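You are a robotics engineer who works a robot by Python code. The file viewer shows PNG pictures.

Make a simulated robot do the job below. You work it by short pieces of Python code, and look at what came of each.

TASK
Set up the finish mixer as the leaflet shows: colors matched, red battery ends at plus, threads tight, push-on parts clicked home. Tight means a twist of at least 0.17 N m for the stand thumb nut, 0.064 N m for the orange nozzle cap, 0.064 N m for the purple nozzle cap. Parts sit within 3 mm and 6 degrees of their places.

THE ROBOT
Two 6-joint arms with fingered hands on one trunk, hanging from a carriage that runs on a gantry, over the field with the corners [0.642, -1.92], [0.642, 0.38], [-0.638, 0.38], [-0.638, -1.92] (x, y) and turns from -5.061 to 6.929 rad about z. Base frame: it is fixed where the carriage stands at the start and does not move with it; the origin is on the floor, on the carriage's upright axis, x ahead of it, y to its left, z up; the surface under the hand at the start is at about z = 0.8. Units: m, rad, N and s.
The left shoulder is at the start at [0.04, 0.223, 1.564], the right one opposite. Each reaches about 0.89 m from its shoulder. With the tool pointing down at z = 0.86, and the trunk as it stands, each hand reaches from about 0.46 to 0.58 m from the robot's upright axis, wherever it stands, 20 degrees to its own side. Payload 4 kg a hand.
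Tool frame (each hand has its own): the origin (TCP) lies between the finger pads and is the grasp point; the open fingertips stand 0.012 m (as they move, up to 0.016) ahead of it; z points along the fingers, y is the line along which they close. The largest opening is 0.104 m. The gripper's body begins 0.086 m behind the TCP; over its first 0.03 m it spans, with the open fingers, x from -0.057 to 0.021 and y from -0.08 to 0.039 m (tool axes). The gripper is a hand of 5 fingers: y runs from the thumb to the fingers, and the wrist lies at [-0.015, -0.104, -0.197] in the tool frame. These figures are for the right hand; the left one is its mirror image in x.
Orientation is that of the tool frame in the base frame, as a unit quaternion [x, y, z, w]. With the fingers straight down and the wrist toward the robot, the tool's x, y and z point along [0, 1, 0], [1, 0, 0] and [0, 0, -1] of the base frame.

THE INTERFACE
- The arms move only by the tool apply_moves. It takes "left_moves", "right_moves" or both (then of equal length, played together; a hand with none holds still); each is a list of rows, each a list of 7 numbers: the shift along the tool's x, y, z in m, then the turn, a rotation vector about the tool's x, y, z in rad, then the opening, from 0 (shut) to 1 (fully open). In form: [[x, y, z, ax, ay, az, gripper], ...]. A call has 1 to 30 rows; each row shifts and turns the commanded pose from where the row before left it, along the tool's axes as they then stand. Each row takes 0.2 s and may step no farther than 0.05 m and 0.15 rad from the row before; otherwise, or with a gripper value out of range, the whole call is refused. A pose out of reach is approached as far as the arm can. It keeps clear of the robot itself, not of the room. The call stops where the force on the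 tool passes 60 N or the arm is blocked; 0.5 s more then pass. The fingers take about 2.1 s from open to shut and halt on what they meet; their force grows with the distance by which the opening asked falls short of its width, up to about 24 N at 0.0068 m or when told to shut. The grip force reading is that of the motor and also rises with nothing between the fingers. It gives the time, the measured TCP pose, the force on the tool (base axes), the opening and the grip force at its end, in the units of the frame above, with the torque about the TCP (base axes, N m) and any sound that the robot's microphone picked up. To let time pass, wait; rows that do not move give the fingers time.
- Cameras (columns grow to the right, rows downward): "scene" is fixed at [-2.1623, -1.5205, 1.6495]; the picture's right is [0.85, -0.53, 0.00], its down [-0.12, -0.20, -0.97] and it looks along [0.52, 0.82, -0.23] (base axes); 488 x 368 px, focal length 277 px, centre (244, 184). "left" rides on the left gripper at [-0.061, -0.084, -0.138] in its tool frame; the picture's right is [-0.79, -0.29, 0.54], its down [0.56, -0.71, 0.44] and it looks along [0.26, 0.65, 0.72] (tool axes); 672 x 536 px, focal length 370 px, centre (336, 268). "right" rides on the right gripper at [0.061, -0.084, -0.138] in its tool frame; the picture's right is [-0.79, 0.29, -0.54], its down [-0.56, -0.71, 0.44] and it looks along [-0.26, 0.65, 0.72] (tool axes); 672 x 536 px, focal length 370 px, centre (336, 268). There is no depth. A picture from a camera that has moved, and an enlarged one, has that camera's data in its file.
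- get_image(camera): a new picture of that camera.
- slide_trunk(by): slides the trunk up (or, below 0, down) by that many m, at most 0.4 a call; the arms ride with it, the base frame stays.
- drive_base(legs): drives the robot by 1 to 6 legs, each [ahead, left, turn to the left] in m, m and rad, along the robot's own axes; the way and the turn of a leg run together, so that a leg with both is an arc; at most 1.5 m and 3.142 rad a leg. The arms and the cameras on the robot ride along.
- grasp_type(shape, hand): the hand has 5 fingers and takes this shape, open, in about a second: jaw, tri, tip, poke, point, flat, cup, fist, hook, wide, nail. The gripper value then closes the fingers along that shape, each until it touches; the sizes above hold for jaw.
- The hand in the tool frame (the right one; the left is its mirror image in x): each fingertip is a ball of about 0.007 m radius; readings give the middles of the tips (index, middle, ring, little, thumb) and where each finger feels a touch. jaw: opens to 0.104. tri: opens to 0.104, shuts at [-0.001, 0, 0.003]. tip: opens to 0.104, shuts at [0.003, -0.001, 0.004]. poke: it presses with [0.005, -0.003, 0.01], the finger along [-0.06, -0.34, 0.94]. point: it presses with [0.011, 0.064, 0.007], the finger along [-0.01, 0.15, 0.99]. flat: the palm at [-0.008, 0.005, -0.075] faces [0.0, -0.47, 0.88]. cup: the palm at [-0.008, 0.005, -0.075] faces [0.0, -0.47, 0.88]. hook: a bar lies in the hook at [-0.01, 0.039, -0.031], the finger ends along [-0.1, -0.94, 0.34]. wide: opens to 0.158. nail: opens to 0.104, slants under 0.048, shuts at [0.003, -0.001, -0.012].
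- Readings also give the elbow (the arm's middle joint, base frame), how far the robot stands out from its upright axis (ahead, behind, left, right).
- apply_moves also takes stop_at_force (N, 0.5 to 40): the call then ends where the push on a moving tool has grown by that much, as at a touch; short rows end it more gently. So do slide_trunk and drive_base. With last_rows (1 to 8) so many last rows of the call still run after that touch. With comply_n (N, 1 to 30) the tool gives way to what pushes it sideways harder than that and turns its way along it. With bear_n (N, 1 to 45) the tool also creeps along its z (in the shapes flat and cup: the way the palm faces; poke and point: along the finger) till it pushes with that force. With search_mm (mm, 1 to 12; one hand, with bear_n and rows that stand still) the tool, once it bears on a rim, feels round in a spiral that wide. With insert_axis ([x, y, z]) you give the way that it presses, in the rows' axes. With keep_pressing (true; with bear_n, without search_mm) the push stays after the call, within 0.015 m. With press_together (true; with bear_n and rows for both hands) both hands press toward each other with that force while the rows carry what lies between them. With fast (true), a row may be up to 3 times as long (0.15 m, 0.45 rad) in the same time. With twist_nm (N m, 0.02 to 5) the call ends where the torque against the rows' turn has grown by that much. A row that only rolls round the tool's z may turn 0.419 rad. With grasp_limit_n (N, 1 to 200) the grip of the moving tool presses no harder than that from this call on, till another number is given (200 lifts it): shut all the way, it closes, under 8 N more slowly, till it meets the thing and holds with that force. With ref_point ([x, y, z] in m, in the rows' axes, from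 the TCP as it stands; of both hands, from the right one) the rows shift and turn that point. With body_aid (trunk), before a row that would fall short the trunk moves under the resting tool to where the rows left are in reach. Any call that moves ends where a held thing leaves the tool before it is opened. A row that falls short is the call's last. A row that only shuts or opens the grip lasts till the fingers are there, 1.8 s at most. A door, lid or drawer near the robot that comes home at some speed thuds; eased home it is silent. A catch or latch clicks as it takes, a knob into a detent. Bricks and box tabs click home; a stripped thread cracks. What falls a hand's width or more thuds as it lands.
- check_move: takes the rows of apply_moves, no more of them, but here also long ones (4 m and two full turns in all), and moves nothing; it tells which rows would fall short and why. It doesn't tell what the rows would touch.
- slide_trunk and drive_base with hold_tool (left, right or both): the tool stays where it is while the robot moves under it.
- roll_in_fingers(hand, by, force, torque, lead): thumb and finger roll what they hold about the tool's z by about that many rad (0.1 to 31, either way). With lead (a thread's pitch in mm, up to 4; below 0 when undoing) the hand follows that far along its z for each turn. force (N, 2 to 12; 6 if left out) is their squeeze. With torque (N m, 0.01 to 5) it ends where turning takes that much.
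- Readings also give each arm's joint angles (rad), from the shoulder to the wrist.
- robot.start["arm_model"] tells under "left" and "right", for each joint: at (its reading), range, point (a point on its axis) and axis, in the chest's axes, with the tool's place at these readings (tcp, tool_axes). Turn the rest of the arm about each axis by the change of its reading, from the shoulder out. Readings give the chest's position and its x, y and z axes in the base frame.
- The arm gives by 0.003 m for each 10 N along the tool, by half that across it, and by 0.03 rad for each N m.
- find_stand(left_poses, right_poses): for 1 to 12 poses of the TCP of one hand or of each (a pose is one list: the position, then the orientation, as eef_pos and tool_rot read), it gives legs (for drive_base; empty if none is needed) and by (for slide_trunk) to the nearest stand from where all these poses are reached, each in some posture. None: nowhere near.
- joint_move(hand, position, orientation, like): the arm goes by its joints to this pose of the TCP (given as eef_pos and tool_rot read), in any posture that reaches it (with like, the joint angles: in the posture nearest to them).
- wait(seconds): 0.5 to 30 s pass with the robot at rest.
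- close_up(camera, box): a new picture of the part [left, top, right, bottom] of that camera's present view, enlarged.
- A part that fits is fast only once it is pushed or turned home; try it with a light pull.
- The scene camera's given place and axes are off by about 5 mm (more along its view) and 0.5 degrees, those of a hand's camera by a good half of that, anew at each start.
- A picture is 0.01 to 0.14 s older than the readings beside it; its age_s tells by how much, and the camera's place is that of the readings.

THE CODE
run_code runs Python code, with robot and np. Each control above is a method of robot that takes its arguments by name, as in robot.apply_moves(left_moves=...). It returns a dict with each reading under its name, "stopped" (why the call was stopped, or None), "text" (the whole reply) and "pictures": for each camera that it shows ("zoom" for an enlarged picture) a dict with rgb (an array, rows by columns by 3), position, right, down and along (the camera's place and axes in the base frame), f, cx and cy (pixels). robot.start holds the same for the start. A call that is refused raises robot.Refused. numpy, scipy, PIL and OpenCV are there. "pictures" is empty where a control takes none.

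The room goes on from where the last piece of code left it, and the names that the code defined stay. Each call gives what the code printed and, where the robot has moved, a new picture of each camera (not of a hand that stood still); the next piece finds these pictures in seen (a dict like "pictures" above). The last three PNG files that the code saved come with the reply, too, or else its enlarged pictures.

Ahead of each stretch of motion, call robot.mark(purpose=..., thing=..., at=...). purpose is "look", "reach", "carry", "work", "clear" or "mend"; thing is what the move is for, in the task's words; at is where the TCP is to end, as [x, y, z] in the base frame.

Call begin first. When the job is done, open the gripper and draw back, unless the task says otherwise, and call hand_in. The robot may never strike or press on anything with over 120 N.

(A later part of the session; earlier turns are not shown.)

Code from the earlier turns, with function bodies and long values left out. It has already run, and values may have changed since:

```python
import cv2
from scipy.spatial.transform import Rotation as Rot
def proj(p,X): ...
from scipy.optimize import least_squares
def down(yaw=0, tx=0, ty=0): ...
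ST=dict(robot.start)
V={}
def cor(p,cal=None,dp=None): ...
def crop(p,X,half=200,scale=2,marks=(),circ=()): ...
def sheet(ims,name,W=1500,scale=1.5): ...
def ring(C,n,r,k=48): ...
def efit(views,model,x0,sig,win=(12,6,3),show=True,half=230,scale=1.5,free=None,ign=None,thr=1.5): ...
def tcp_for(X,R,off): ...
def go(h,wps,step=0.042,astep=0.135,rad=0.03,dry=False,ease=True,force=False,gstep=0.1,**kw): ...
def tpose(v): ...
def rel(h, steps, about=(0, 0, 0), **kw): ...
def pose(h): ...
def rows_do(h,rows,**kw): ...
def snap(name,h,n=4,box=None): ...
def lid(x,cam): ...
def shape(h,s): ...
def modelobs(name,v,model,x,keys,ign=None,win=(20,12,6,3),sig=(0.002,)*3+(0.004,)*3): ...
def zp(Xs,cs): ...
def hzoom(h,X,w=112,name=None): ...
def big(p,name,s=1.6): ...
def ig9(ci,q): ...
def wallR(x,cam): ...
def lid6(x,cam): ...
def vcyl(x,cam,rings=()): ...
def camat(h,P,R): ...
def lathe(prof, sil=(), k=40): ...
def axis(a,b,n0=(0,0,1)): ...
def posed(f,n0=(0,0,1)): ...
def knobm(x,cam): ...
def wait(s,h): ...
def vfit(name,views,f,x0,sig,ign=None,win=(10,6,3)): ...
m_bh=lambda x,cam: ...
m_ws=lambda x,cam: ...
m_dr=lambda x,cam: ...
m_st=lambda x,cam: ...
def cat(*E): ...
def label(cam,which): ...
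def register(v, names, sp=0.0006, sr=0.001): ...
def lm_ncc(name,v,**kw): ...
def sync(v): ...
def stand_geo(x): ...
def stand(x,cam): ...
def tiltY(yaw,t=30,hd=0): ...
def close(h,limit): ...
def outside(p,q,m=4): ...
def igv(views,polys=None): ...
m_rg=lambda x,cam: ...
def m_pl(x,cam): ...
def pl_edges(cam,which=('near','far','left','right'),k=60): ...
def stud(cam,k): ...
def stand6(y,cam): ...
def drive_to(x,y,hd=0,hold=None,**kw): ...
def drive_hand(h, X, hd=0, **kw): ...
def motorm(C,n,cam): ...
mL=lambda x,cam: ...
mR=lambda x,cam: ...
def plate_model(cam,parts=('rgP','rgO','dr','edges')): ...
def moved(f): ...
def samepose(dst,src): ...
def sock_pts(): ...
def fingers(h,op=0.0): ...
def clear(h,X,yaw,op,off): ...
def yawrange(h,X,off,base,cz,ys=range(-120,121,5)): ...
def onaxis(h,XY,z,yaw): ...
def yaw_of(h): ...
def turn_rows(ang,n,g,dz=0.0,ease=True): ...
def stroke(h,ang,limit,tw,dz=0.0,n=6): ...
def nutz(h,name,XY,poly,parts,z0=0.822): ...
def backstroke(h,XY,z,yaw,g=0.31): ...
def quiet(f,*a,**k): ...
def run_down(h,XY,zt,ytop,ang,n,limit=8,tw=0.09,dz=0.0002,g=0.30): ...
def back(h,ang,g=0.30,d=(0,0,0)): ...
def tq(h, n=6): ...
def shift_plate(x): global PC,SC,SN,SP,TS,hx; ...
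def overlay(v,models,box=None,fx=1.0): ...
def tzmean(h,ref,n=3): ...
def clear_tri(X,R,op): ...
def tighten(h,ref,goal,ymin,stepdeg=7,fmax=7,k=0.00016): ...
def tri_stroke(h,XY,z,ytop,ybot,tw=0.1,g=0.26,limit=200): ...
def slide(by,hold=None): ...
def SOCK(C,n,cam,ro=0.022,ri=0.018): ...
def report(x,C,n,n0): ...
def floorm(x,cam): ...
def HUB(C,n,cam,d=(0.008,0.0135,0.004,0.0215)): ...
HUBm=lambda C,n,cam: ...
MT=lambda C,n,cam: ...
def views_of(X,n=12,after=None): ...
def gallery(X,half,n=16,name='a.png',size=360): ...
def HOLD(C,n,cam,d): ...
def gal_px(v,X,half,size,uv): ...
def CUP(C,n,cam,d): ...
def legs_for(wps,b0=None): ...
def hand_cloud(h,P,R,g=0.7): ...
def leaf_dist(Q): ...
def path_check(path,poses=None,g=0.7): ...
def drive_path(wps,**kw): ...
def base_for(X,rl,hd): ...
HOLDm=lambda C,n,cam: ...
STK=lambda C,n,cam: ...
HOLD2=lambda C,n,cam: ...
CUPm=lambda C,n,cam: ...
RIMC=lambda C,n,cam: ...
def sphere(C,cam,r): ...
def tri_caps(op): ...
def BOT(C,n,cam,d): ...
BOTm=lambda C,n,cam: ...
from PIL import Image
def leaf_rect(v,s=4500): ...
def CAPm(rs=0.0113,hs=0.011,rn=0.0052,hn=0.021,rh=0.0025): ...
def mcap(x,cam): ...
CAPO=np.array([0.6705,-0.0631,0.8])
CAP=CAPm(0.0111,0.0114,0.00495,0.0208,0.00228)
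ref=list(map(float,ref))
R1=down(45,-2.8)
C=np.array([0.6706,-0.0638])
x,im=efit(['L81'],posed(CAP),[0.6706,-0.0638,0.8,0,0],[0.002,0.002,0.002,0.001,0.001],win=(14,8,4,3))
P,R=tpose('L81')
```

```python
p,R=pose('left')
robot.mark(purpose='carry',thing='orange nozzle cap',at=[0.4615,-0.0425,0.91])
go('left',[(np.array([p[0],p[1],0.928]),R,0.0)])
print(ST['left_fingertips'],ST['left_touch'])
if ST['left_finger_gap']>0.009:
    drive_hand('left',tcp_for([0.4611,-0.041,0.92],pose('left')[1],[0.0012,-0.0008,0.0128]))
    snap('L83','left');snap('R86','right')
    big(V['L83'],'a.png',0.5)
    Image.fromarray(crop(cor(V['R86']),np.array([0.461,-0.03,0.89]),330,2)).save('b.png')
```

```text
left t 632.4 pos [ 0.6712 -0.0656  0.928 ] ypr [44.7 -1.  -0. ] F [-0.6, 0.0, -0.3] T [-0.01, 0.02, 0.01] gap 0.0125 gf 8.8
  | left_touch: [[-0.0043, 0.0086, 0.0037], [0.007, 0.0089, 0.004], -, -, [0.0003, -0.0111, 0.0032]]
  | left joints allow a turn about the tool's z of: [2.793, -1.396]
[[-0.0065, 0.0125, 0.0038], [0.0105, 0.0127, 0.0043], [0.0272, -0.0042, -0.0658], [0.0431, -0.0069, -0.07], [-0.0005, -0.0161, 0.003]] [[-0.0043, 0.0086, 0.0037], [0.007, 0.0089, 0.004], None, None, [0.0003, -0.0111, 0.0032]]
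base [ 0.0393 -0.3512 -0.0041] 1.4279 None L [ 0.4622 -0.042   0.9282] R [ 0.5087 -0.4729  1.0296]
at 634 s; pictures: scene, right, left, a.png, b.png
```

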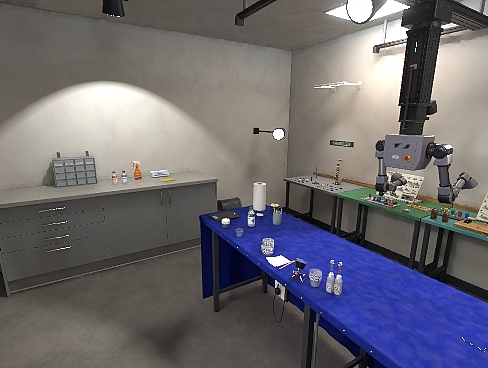

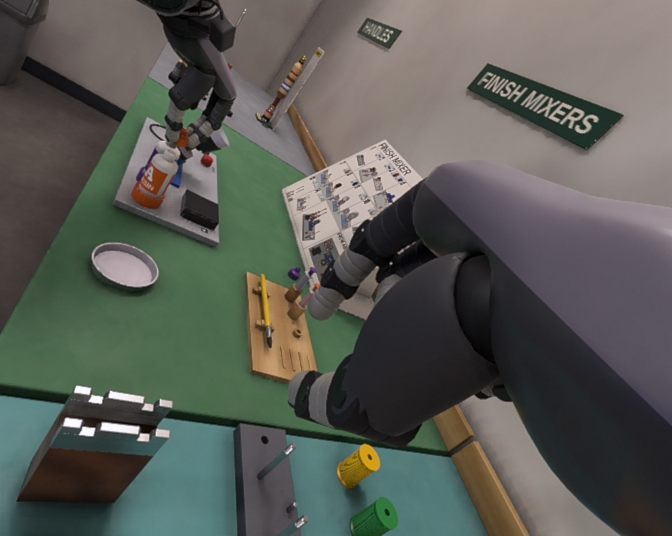

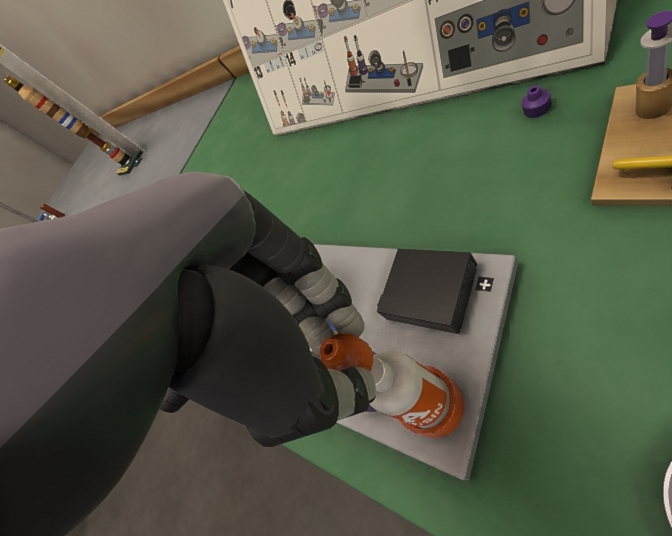

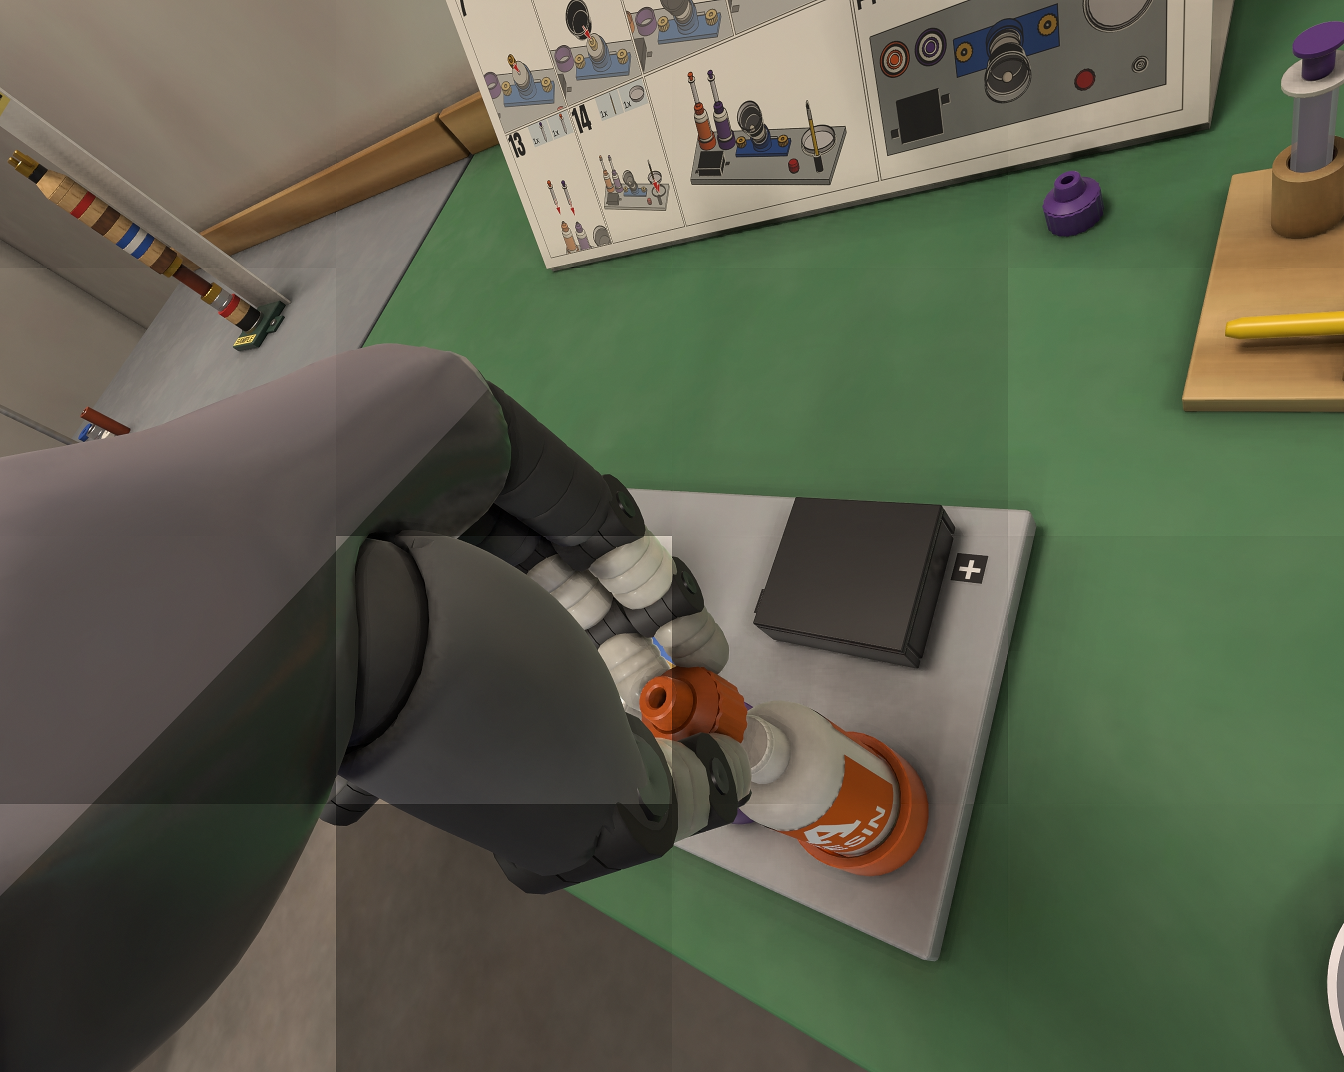

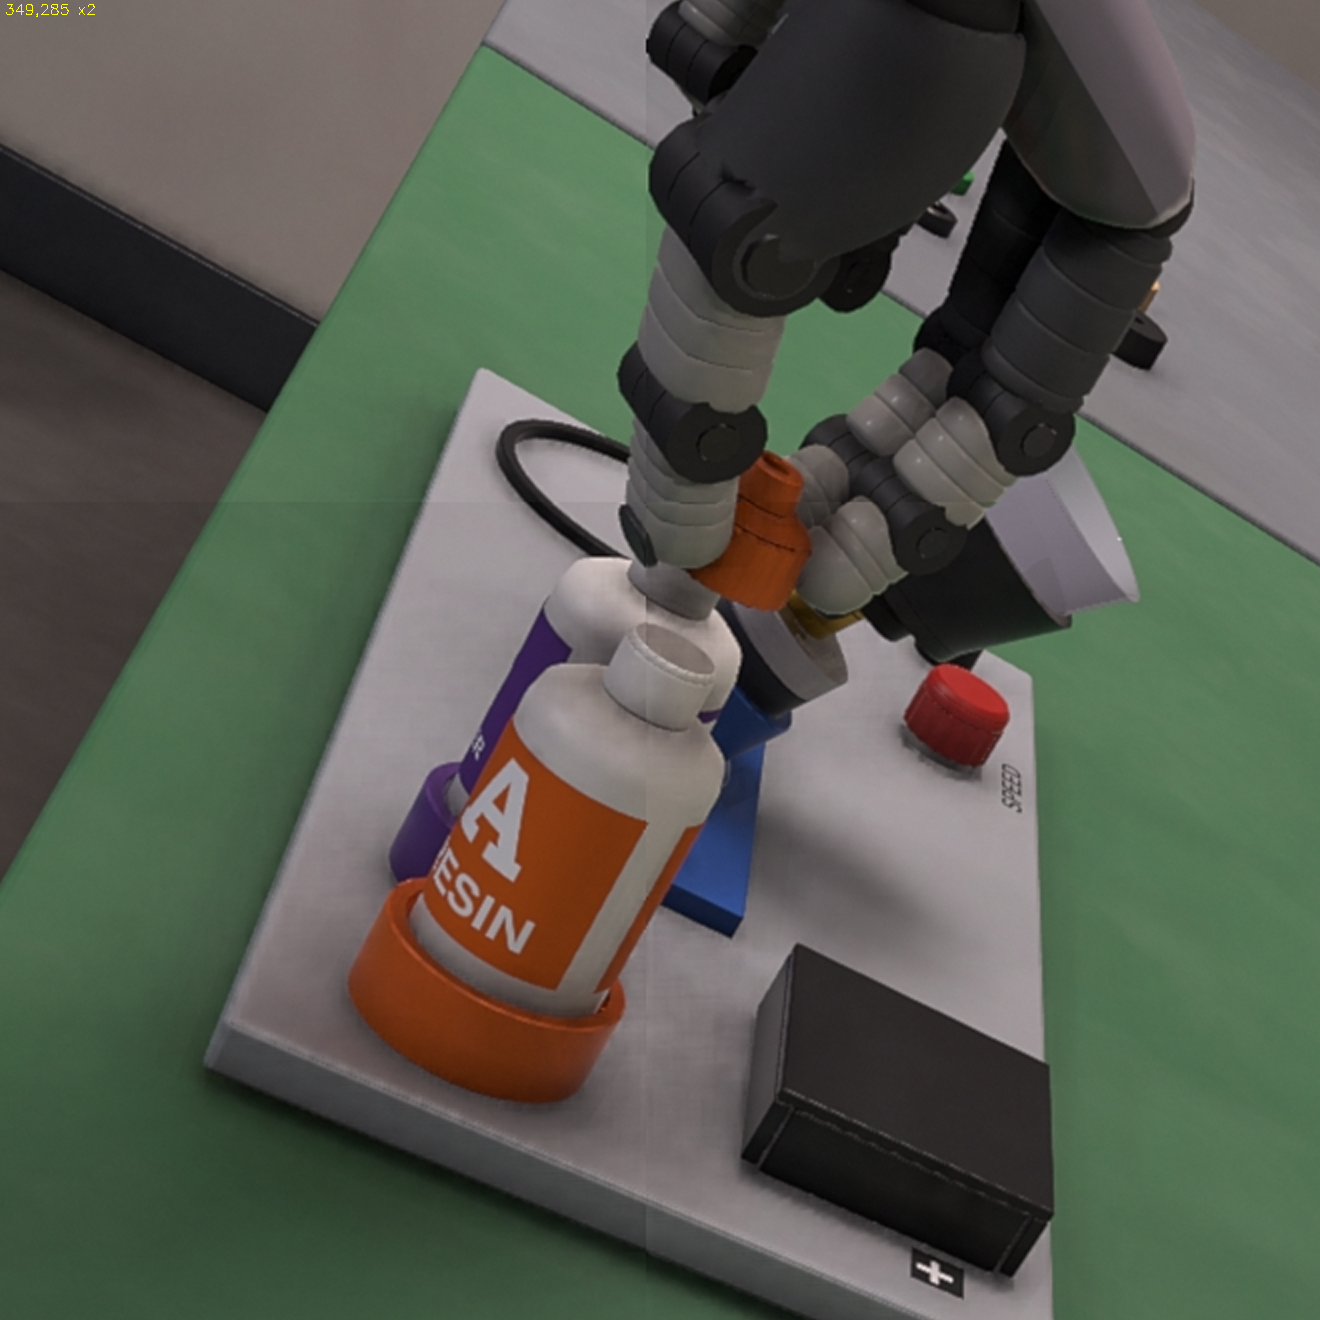

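```python
HLc=np.array([[0,880],[760,670],[960,730],[1240,900],[1420,1170],[1470,1300],[1440,1335],[1330,1335],[1275,1380],[1285,1460],[1345,1485],[1440,1460],[1505,1500],[1510,1630],[1400,1690],[1080,1800],[640,1660],[260,2144],[0,2144]],float)
def bpoly(pts,o=(349,285),s=2): return np.array(pts,float)/s+o
HR=bpoly([[640,0],[615,380],[615,540],[660,580],[715,572],[745,530],[745,470],[775,445],[805,500],[800,590],[840,622],[960,570],[1080,450],[1220,200],[1200,0]])
x,im1=efit(['L83','R86'],posed(BOTm),[0.4611,-0.041,0.8138,0,0],[0.002,0.002,0.001,0.001,0.001],win=(10,6,3),ign=igv(['L83','R86'],{'L83':[HLc,np.array([[1280,1330],[1440,1330],[1500,1420],[1490,1490],[1280,1480]],float)]}));print(x*1e3);xb=x
P,R=pose('left')
x,im2=efit(['L83','R86'],posed(CAP),[*(P+R@[0.0012,-0.0008,0.0128]),0,0],[0.002,0.002,0.002,0.03,0.03],win=(10,6,3),ign=igv(['L83','R86'],{'L83':[HLc],'R86':[HR]}));print(x*1e3);xc=x
sheet(im1+im2,'a.png',scale=1)
```

```text
[460.9716 -40.7131 812.6338  -0.1201  -1.0033]
[460.8746 -39.5469 914.5385 -14.5435 -13.8076]
at 634 s; pictures: a.png
```

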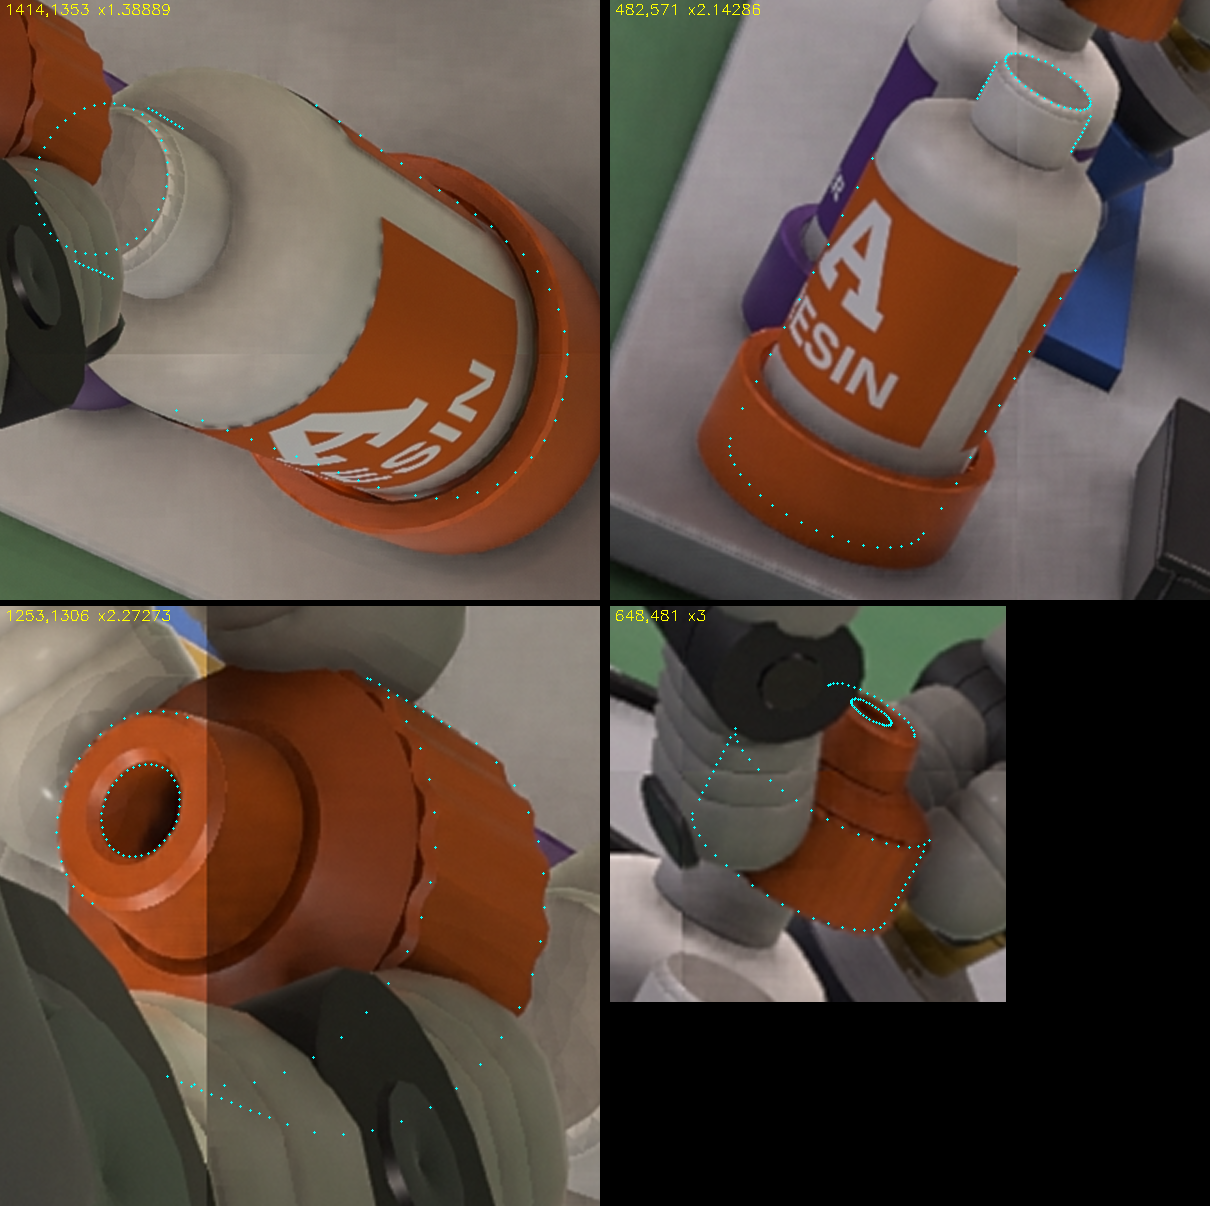

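```python
hzoom('left',np.array([0.461,-0.04,0.91]),112,'L84');hzoom('right',np.array([0.461,-0.04,0.905]),112,'R87');samepose('L84','L83');samepose('R87','R86')
Image.fromarray(cv2.resize(V['L84']['rgb'],None,fx=2,fy=2,interpolation=cv2.INTER_CUBIC)).save('a.png')
Image.fromarray(cv2.resize(V['R87']['rgb'],None,fx=2,fy=2,interpolation=cv2.INTER_CUBIC)).save('b.png')
```

```text
at 634 s; pictures: a.png, b.png
```

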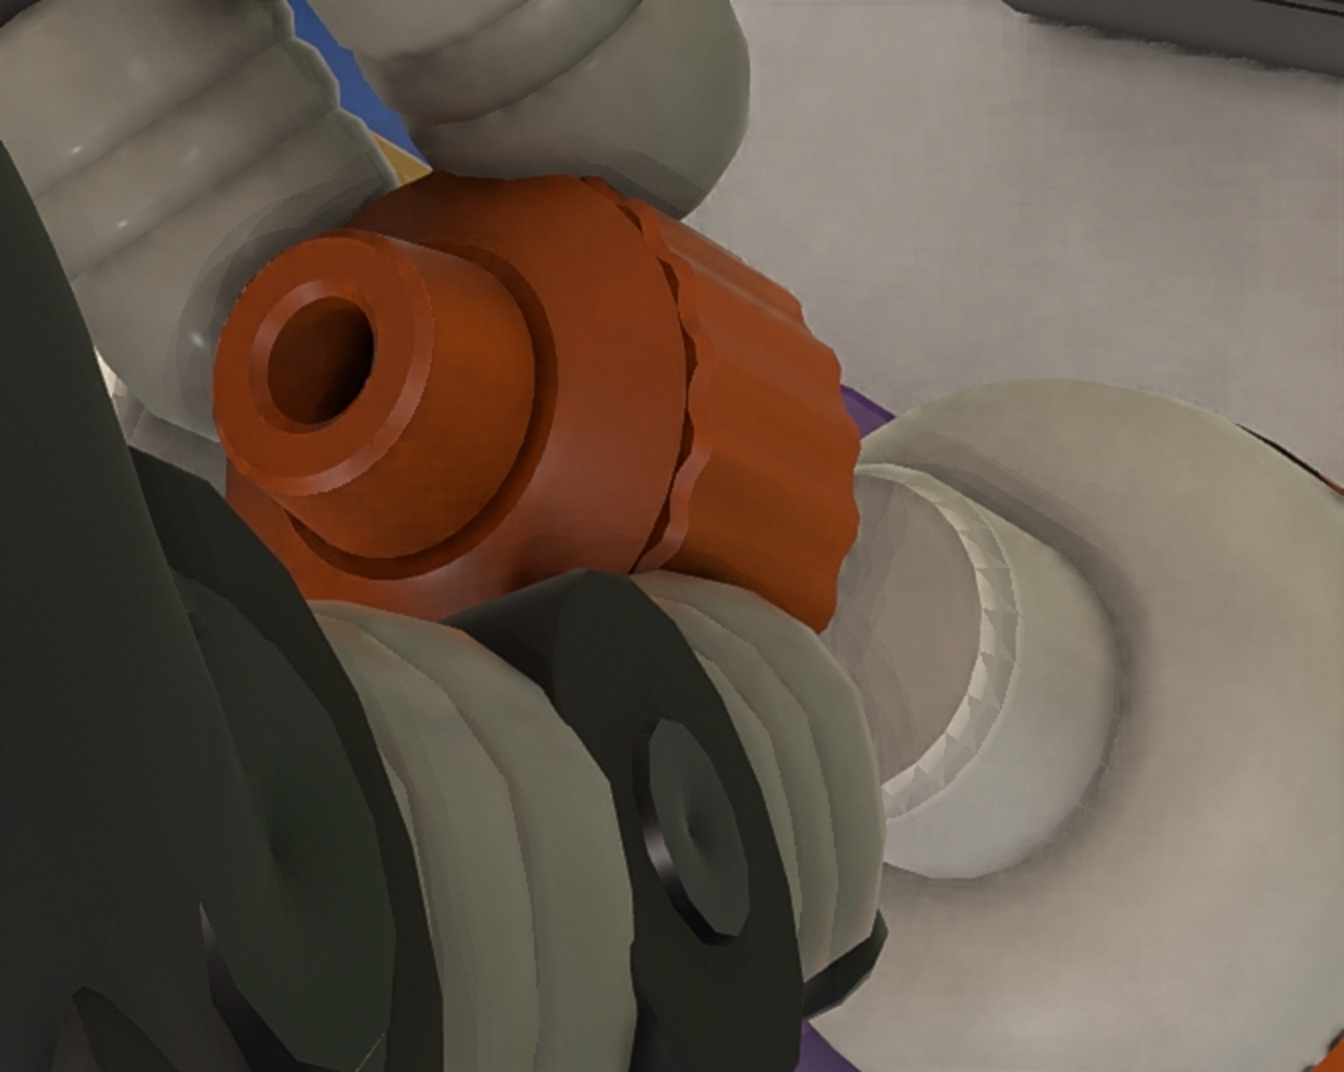

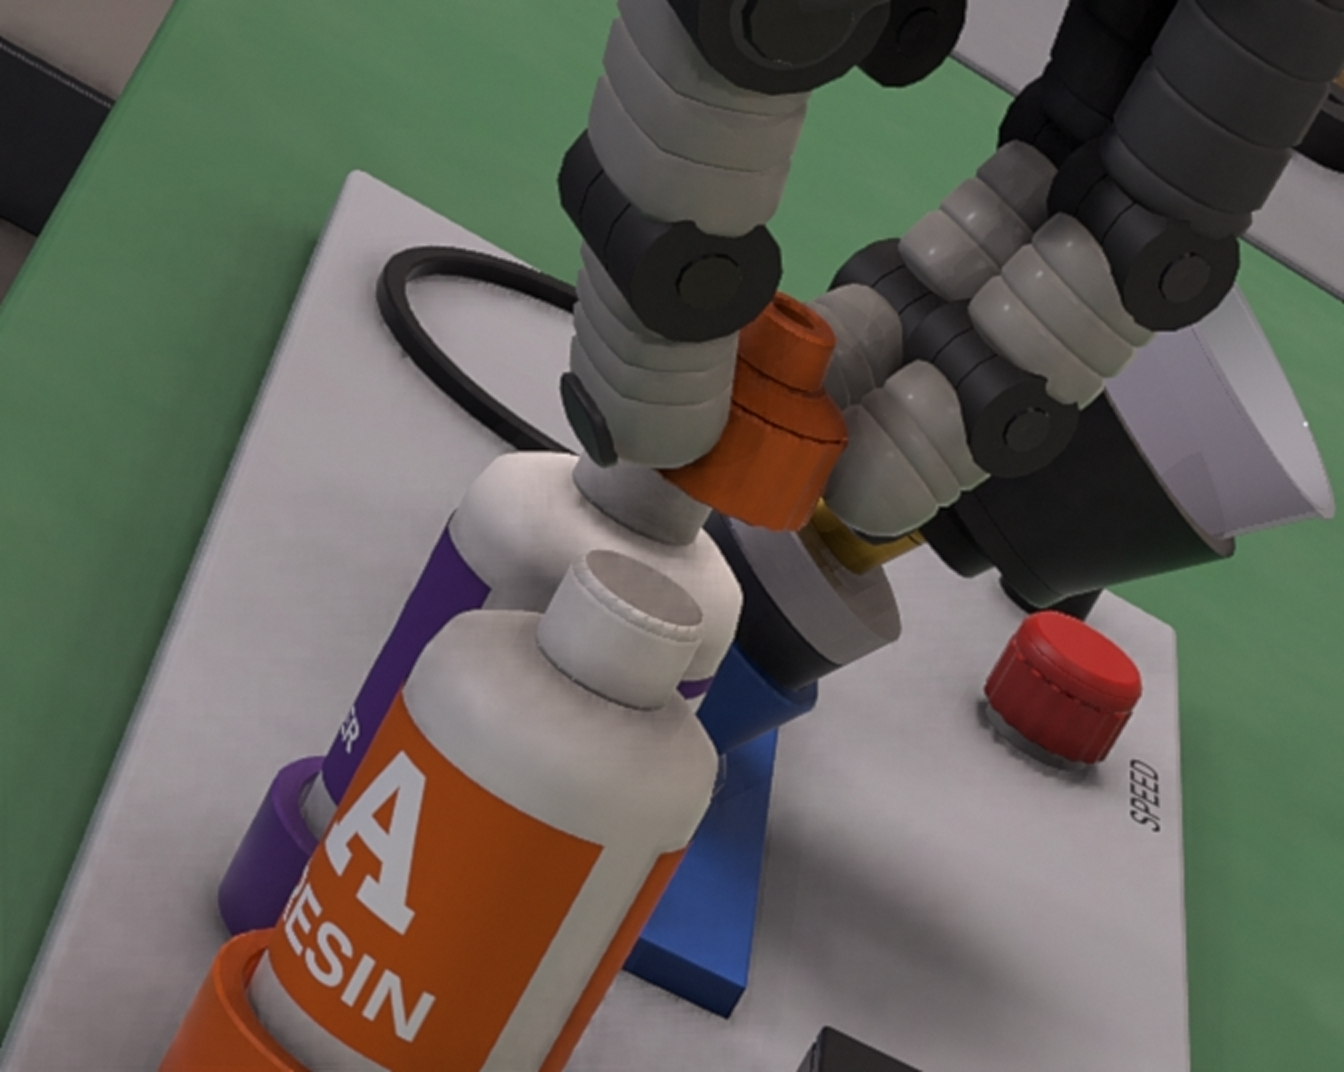

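```python
def ringfit(obs,x0,fixr=None,n=(0,0,1),sig=None):
    # obs: list of (view, pts, dz, r_index or radius)
    def f(x):
        o=[]
        for v,pts,dz,r in obs:
            p=cor(V[v]);rr=x[3+r] if isinstance(r,int) else r
            P,_,_=ring(x[:3]+np.array(n)*dz,np.array(n,float),rr,720);q=proj(p,P);s=np.linalg.norm(P[0]-p['position'])/p['f']
            for a in pts:
                i=np.argmin(((q-a)**2).sum(1));t=q[(i+1)%720]-q[i-1];t/=np.linalg.norm(t);o.append(np.cross(t,a-q[i])*s*1e3)
        if sig is not None: o+=list((x-np.array(x0))/np.array(sig)*0.1)
        return np.array(o)
    r=least_squares(f,np.array(x0,float),x_scale=1e-3,diff_step=None);print('rms mm',np.sqrt(np.mean(r.fun**2)),r.x*1e3);return r.x
nL=np.array([(870,476),(915,490),(955,535),(978,590),(980,650),(962,710),(925,762),(885,790)])/2
nR=np.array([(596,551),(620,553),(660,571),(690,594),(701,616),(690,626),(655,620),(615,598),(590,573),(585,560)])/2
xn=ringfit([('L84',nL,0,0),('R87',nR,0,0)],[0.461,-0.041,0.899,0.0069])
hL=np.array([(345,296),(370,315),(373,355),(350,402),(308,424),(275,410),(267,375),(285,325),(315,301)])/2
hR=np.array([(782,305),(797,309),(812,324),(810,333),(795,329),(780,314)])/2
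xh=ringfit([('L84',hL,0,0),('R87',hR,0,0)],[0.461,-0.041,0.936,0.0023])
def inv(v,pl): return igv([v],{v:[np.array(pl,float)/2]})
thL=[(0,140),(130,445),(230,490),(310,600),(450,620),(585,565),(760,590),(840,640),(890,820),(890,1072),(0,1072)]
thR=[(560,0),(560,400),(600,470),(680,472),(725,440),(745,330),(785,280),(800,0)]
x,im2=efit(['L84','R87'],posed(CAP),[xh[0],xh[1],xh[2]-0.0208,0,0],[0.002,0.002,0.002,0.03,0.03],win=(10,6,3),ign=igv(['L84','R87'],{'L84':[np.array(thL)/2],'R87':[np.array(thR)/2]}));print(x*1e3);xc=x
sheet(im2,'a.png',scale=1)
```

```text
rms mm 0.2563390273121971 [460.5673 -41.6212 898.08     6.6978]
rms mm 0.24029411922129926 [460.873  -39.3943 934.8159   2.4975]
[460.8752 -39.5856 914.5881 -13.1915 -14.9769]
at 634 s; pictures: a.png
```

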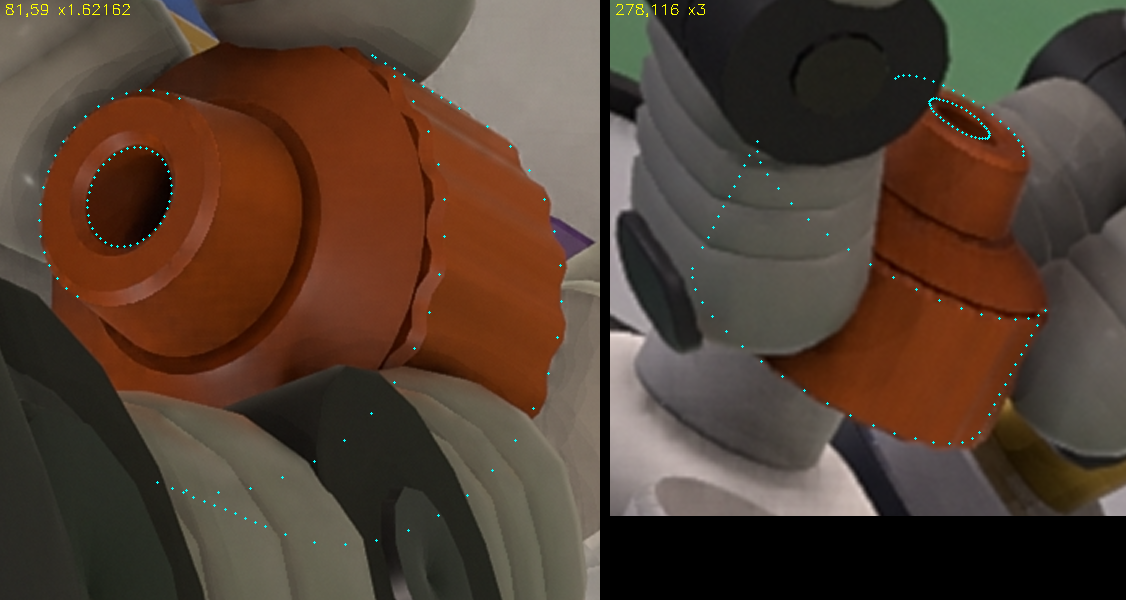

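```python
robot.mark(purpose='carry',thing='orange nozzle cap',at=[0.462,-0.0437,0.905])
rel('left',[((-0.0001,-0.0017,-0.0135),)],step=0.008)
r=rel('left',[((0,0,-0.016),)],step=0.0016,ease=False,stop_at_force=2.5)
print(ST['left_fingertips'])
hzoom('left',np.array([0.461,-0.04,0.895]),168,'L85');hzoom('right',np.array([0.461,-0.04,0.88]),112,'R88')
Image.fromarray(V['L85']['rgb']).save('a.png');Image.fromarray(cv2.resize(V['R88']['rgb'],None,fx=1.5,fy=1.5,interpolation=cv2.INTER_CUBIC)).save('b.png')
```

```text
left t 635.1 pos [ 0.4621 -0.0434  0.9145] ypr [44.6 -1.1  0. ] F [0.6, -0.8, 0.0] T [-0.01, 0.01, 0.02] gap 0.0125 gf 8.1
  | left_touch: [[-0.0036, 0.0078, 0.0035], [0.0068, 0.0096, 0.0046], -, -, [0.0003, -0.0108, 0.0029]]
  | left joints allow a turn about the tool's z of: [2.793, -1.396]
left t 637.1 pos [ 0.4622 -0.0435  0.906 ] ypr [44.6 -1.2  0. ] F [-0.8, -0.5, 0.9] T [0.02, 0.0, 0.03] gap 0.0124 gf 8.0
  STOPPED: stopped in row 8 (left hand): the force on the tool changed by as much as was asked; the commanded pose now lies on the row's line, as far along as the tool got
  | left_touch: [[-0.0043, 0.0085, 0.004], [0.0069, 0.0083, 0.0044], -, -, [0.0001, -0.011, 0.0036]]
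  | left joints allow a turn about the tool's z of: [2.793, -1.571]
  | stopped in row 8 (left hand): the force on the tool changed by as much as was asked; the commanded pose now lies on the row's line, as far along as the tool got
[[-0.0065, 0.0125, 0.0038], [0.0105, 0.0127, 0.0043], [0.0272, -0.0042, -0.0658], [0.0431, -0.0069, -0.07], [-0.0005, -0.0161, 0.003]]
at 637 s; pictures: scene, left, a.png, b.png
```

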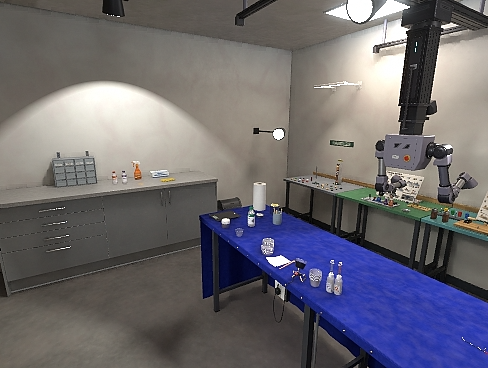

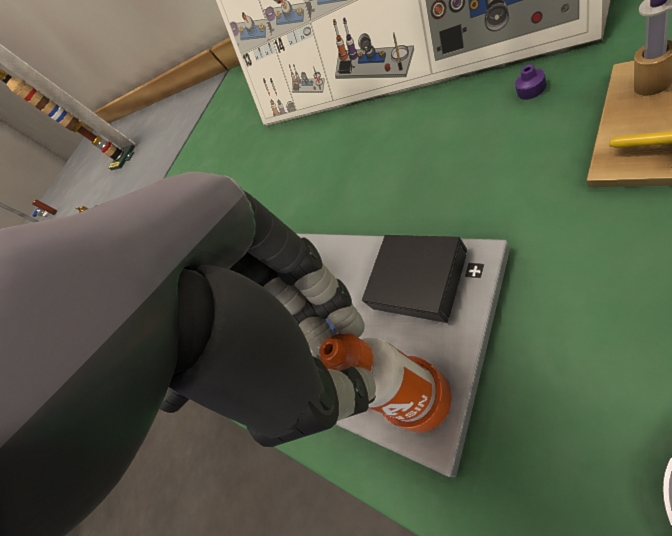

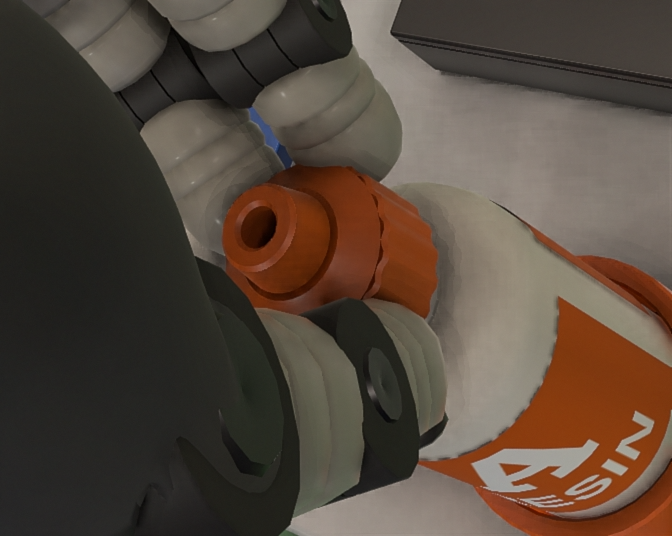

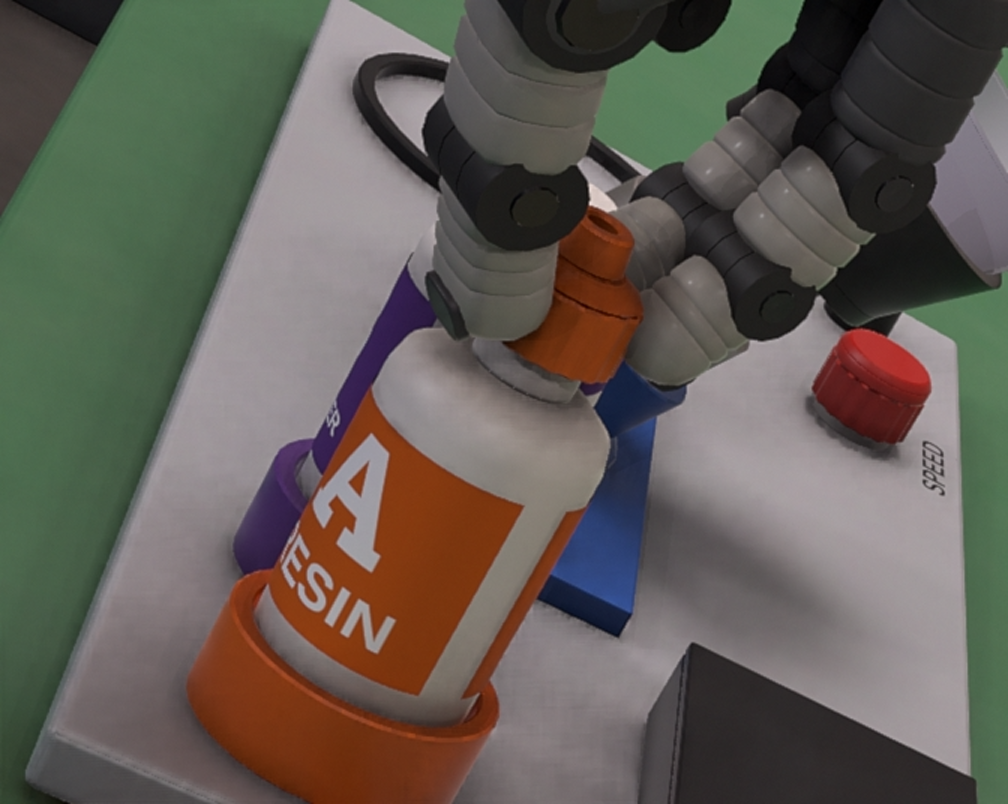

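```python
ref=[0.002,-0.0002,0.0037]
def turn(h,deg,ref,pre=0,g=0.0,**kw):
    R=pose(h)[1];n=int(np.ceil(abs(np.radians(deg))/0.147));rv=R.T@np.array([0,0,-np.radians(deg)/n])
    ST[h+'_touch']=None
    return rows_do(h,[[0,0,0,0,0,0,g]]*pre+[[0,0,0,*map(float,rv),g]]*n,ref_point=ref,**kw)
def look2(X,nl,nr,wl=168,wr=112):
    hzoom('left',X,wl,nl);hzoom('right',X,wr,nr)
    sheet([V[nl]['rgb'],V[nr]['rgb']],'a.png',scale=1)
robot.mark(purpose='work',thing='orange nozzle cap',at=[0.4611,-0.041,0.904])
r=turn('left',148,ref,bear_n=4,twist_nm=0.07,grasp_limit_n=12)
look2(np.array([0.461,-0.04,0.88]),'L86','R89')
```

```text
left t 641.2 pos [ 0.4587 -0.0408  0.9048] ypr [-103.7   -1.4   -0.1] F [0.3, 0.7, 1.5] T [-0.02, 0.0, 0.03] gap 0.0129 gf 12.2
  | left_touch: [[-0.0034, 0.0079, 0.0039], [0.0079, 0.0093, 0.0031], -, -, [0.0004, -0.0106, 0.003]]
  | left joints allow a turn about the tool's z of: [0.175, -4.014]
at 641 s; pictures: scene, left, a.png
```

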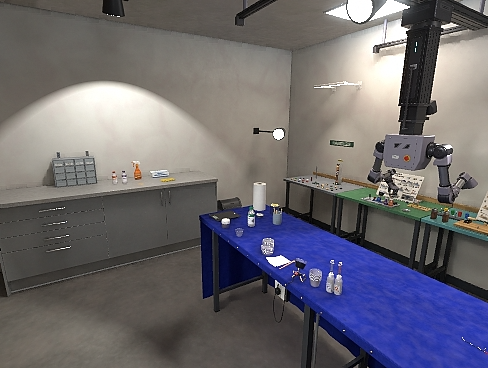

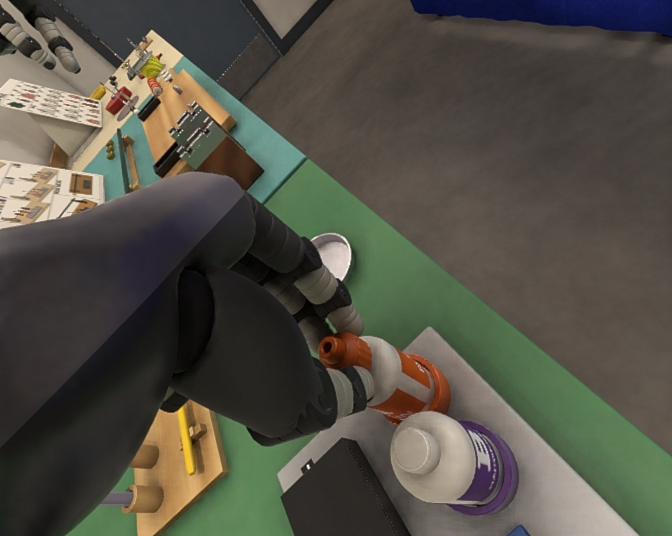

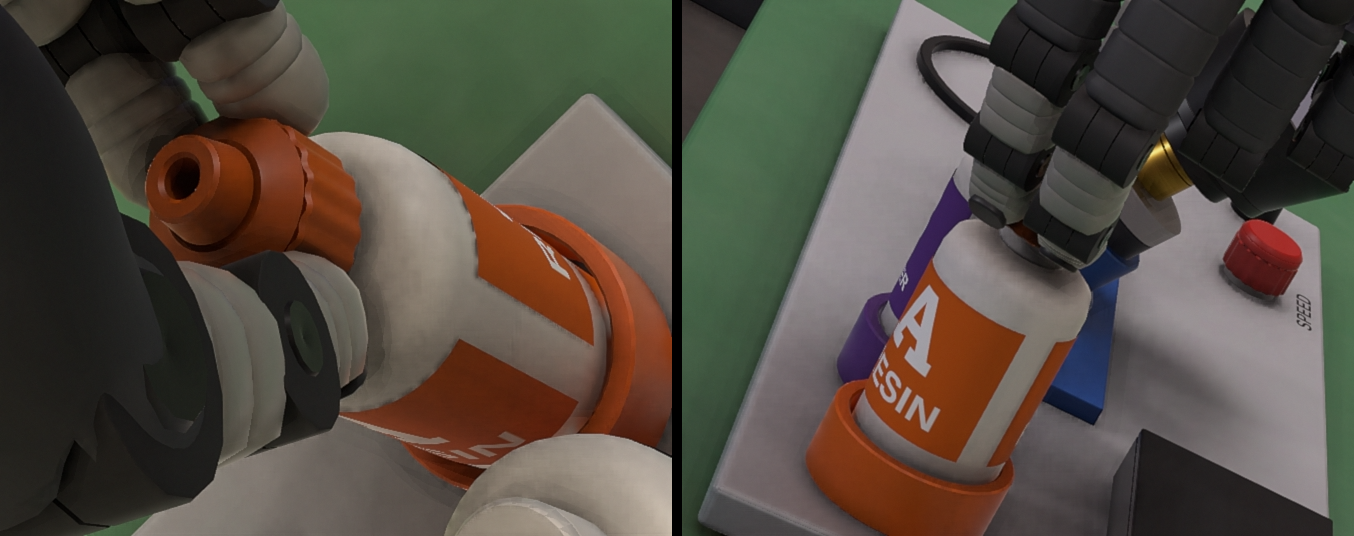

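```python
def roll_rows(deg,g,mx=0.40):
    n=int(np.ceil(abs(np.radians(deg))/mx));return [[0,0,0,0,0,float(np.radians(deg)/n),g]]*n   # +deg = clockwise from above
def regrip(h,XY,z,ytop,g=0.24):
    y0=yaw_of(h);R0=down(y0);p,R=pose(h)
    X=p+R@np.array(ref);d=R.T@(np.array([XY[0],XY[1],z])-X);rv=Rot.from_matrix(R.T@R0).as_rotvec()
    rows=[[0,0,0,0,0,0,g],[*map(float,d),*map(float,rv),g]]+roll_rows(y0-ytop,g)
    ST[h+'_touch']=None
    return rows_do(h,rows,ref_point=ref)
def screw(h,deg,mx=0.25,**kw):
    ST[h+'_touch']=None
    return rows_do(h,[[0,0,0,0,0,0,0.0]]+roll_rows(deg,0.0,mx),ref_point=ref,**kw)
p,R=pose('left');X=p+R@np.array(ref);print(X)
AXO=np.array([0.4606,-0.0415])
robot.mark(purpose='work',thing='orange nozzle cap',at=[0.4611,-0.041,0.902])
regrip('left',AXO,0.8995,45)
print(ST['left_touch'])
look2(np.array([0.461,-0.04,0.885]),'L87','R90')
```

```text
[ 0.4606 -0.0411  0.9011]
left t 644.5 pos [ 0.4626 -0.0431  0.9027] ypr [45.3 -0.1 -0. ] F [0.6, 0.5, -0.3] T [-0.02, 0.02, -0.02] gap 0.0239 gf 0.0
  | left joints allow a turn about the tool's z of: [2.793, -1.571]
None
at 645 s; pictures: scene, left, a.png
```

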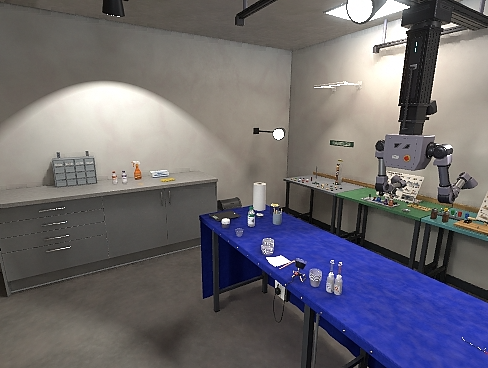

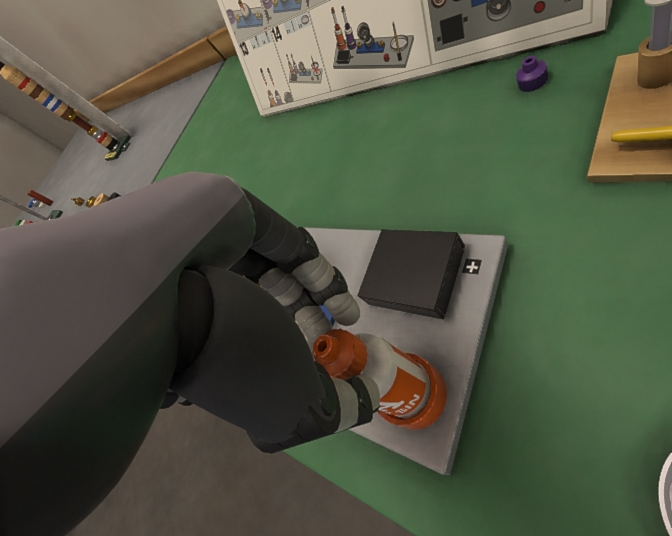

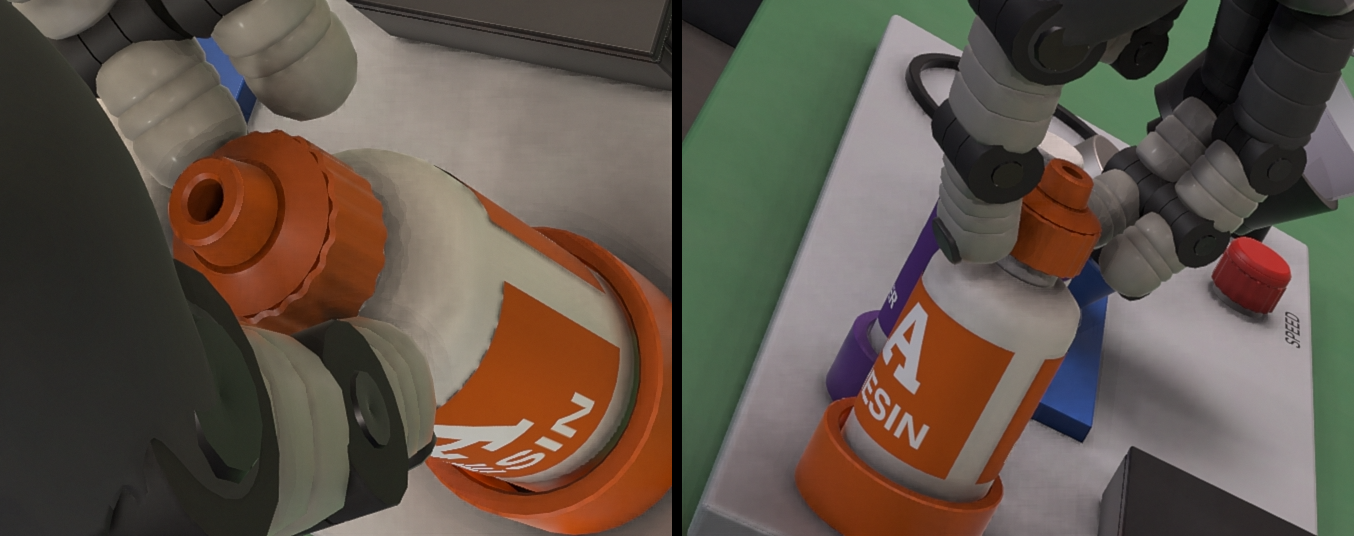

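```python
r=screw('left',148,bear_n=9,twist_nm=0.07,grasp_limit_n=20)
look2(np.array([0.461,-0.04,0.88]),'L88','R91')
```

```text
left t 648.5 pos [ 0.4606 -0.0405  0.8968] ypr [-102.6    0.     0.2] F [-0.9, 0.8, 8.0] T [0.0, -0.03, 0.05] gap 0.0138 gf 20.7
  | left_touch: [[-0.0038, 0.0097, 0.0032], [0.0076, 0.0107, 0.0036], -, -, [0.0, -0.0095, 0.003]]
  | left joints allow a turn about the tool's z of: [0.175, -4.189]
at 649 s; pictures: scene, left, a.png
```

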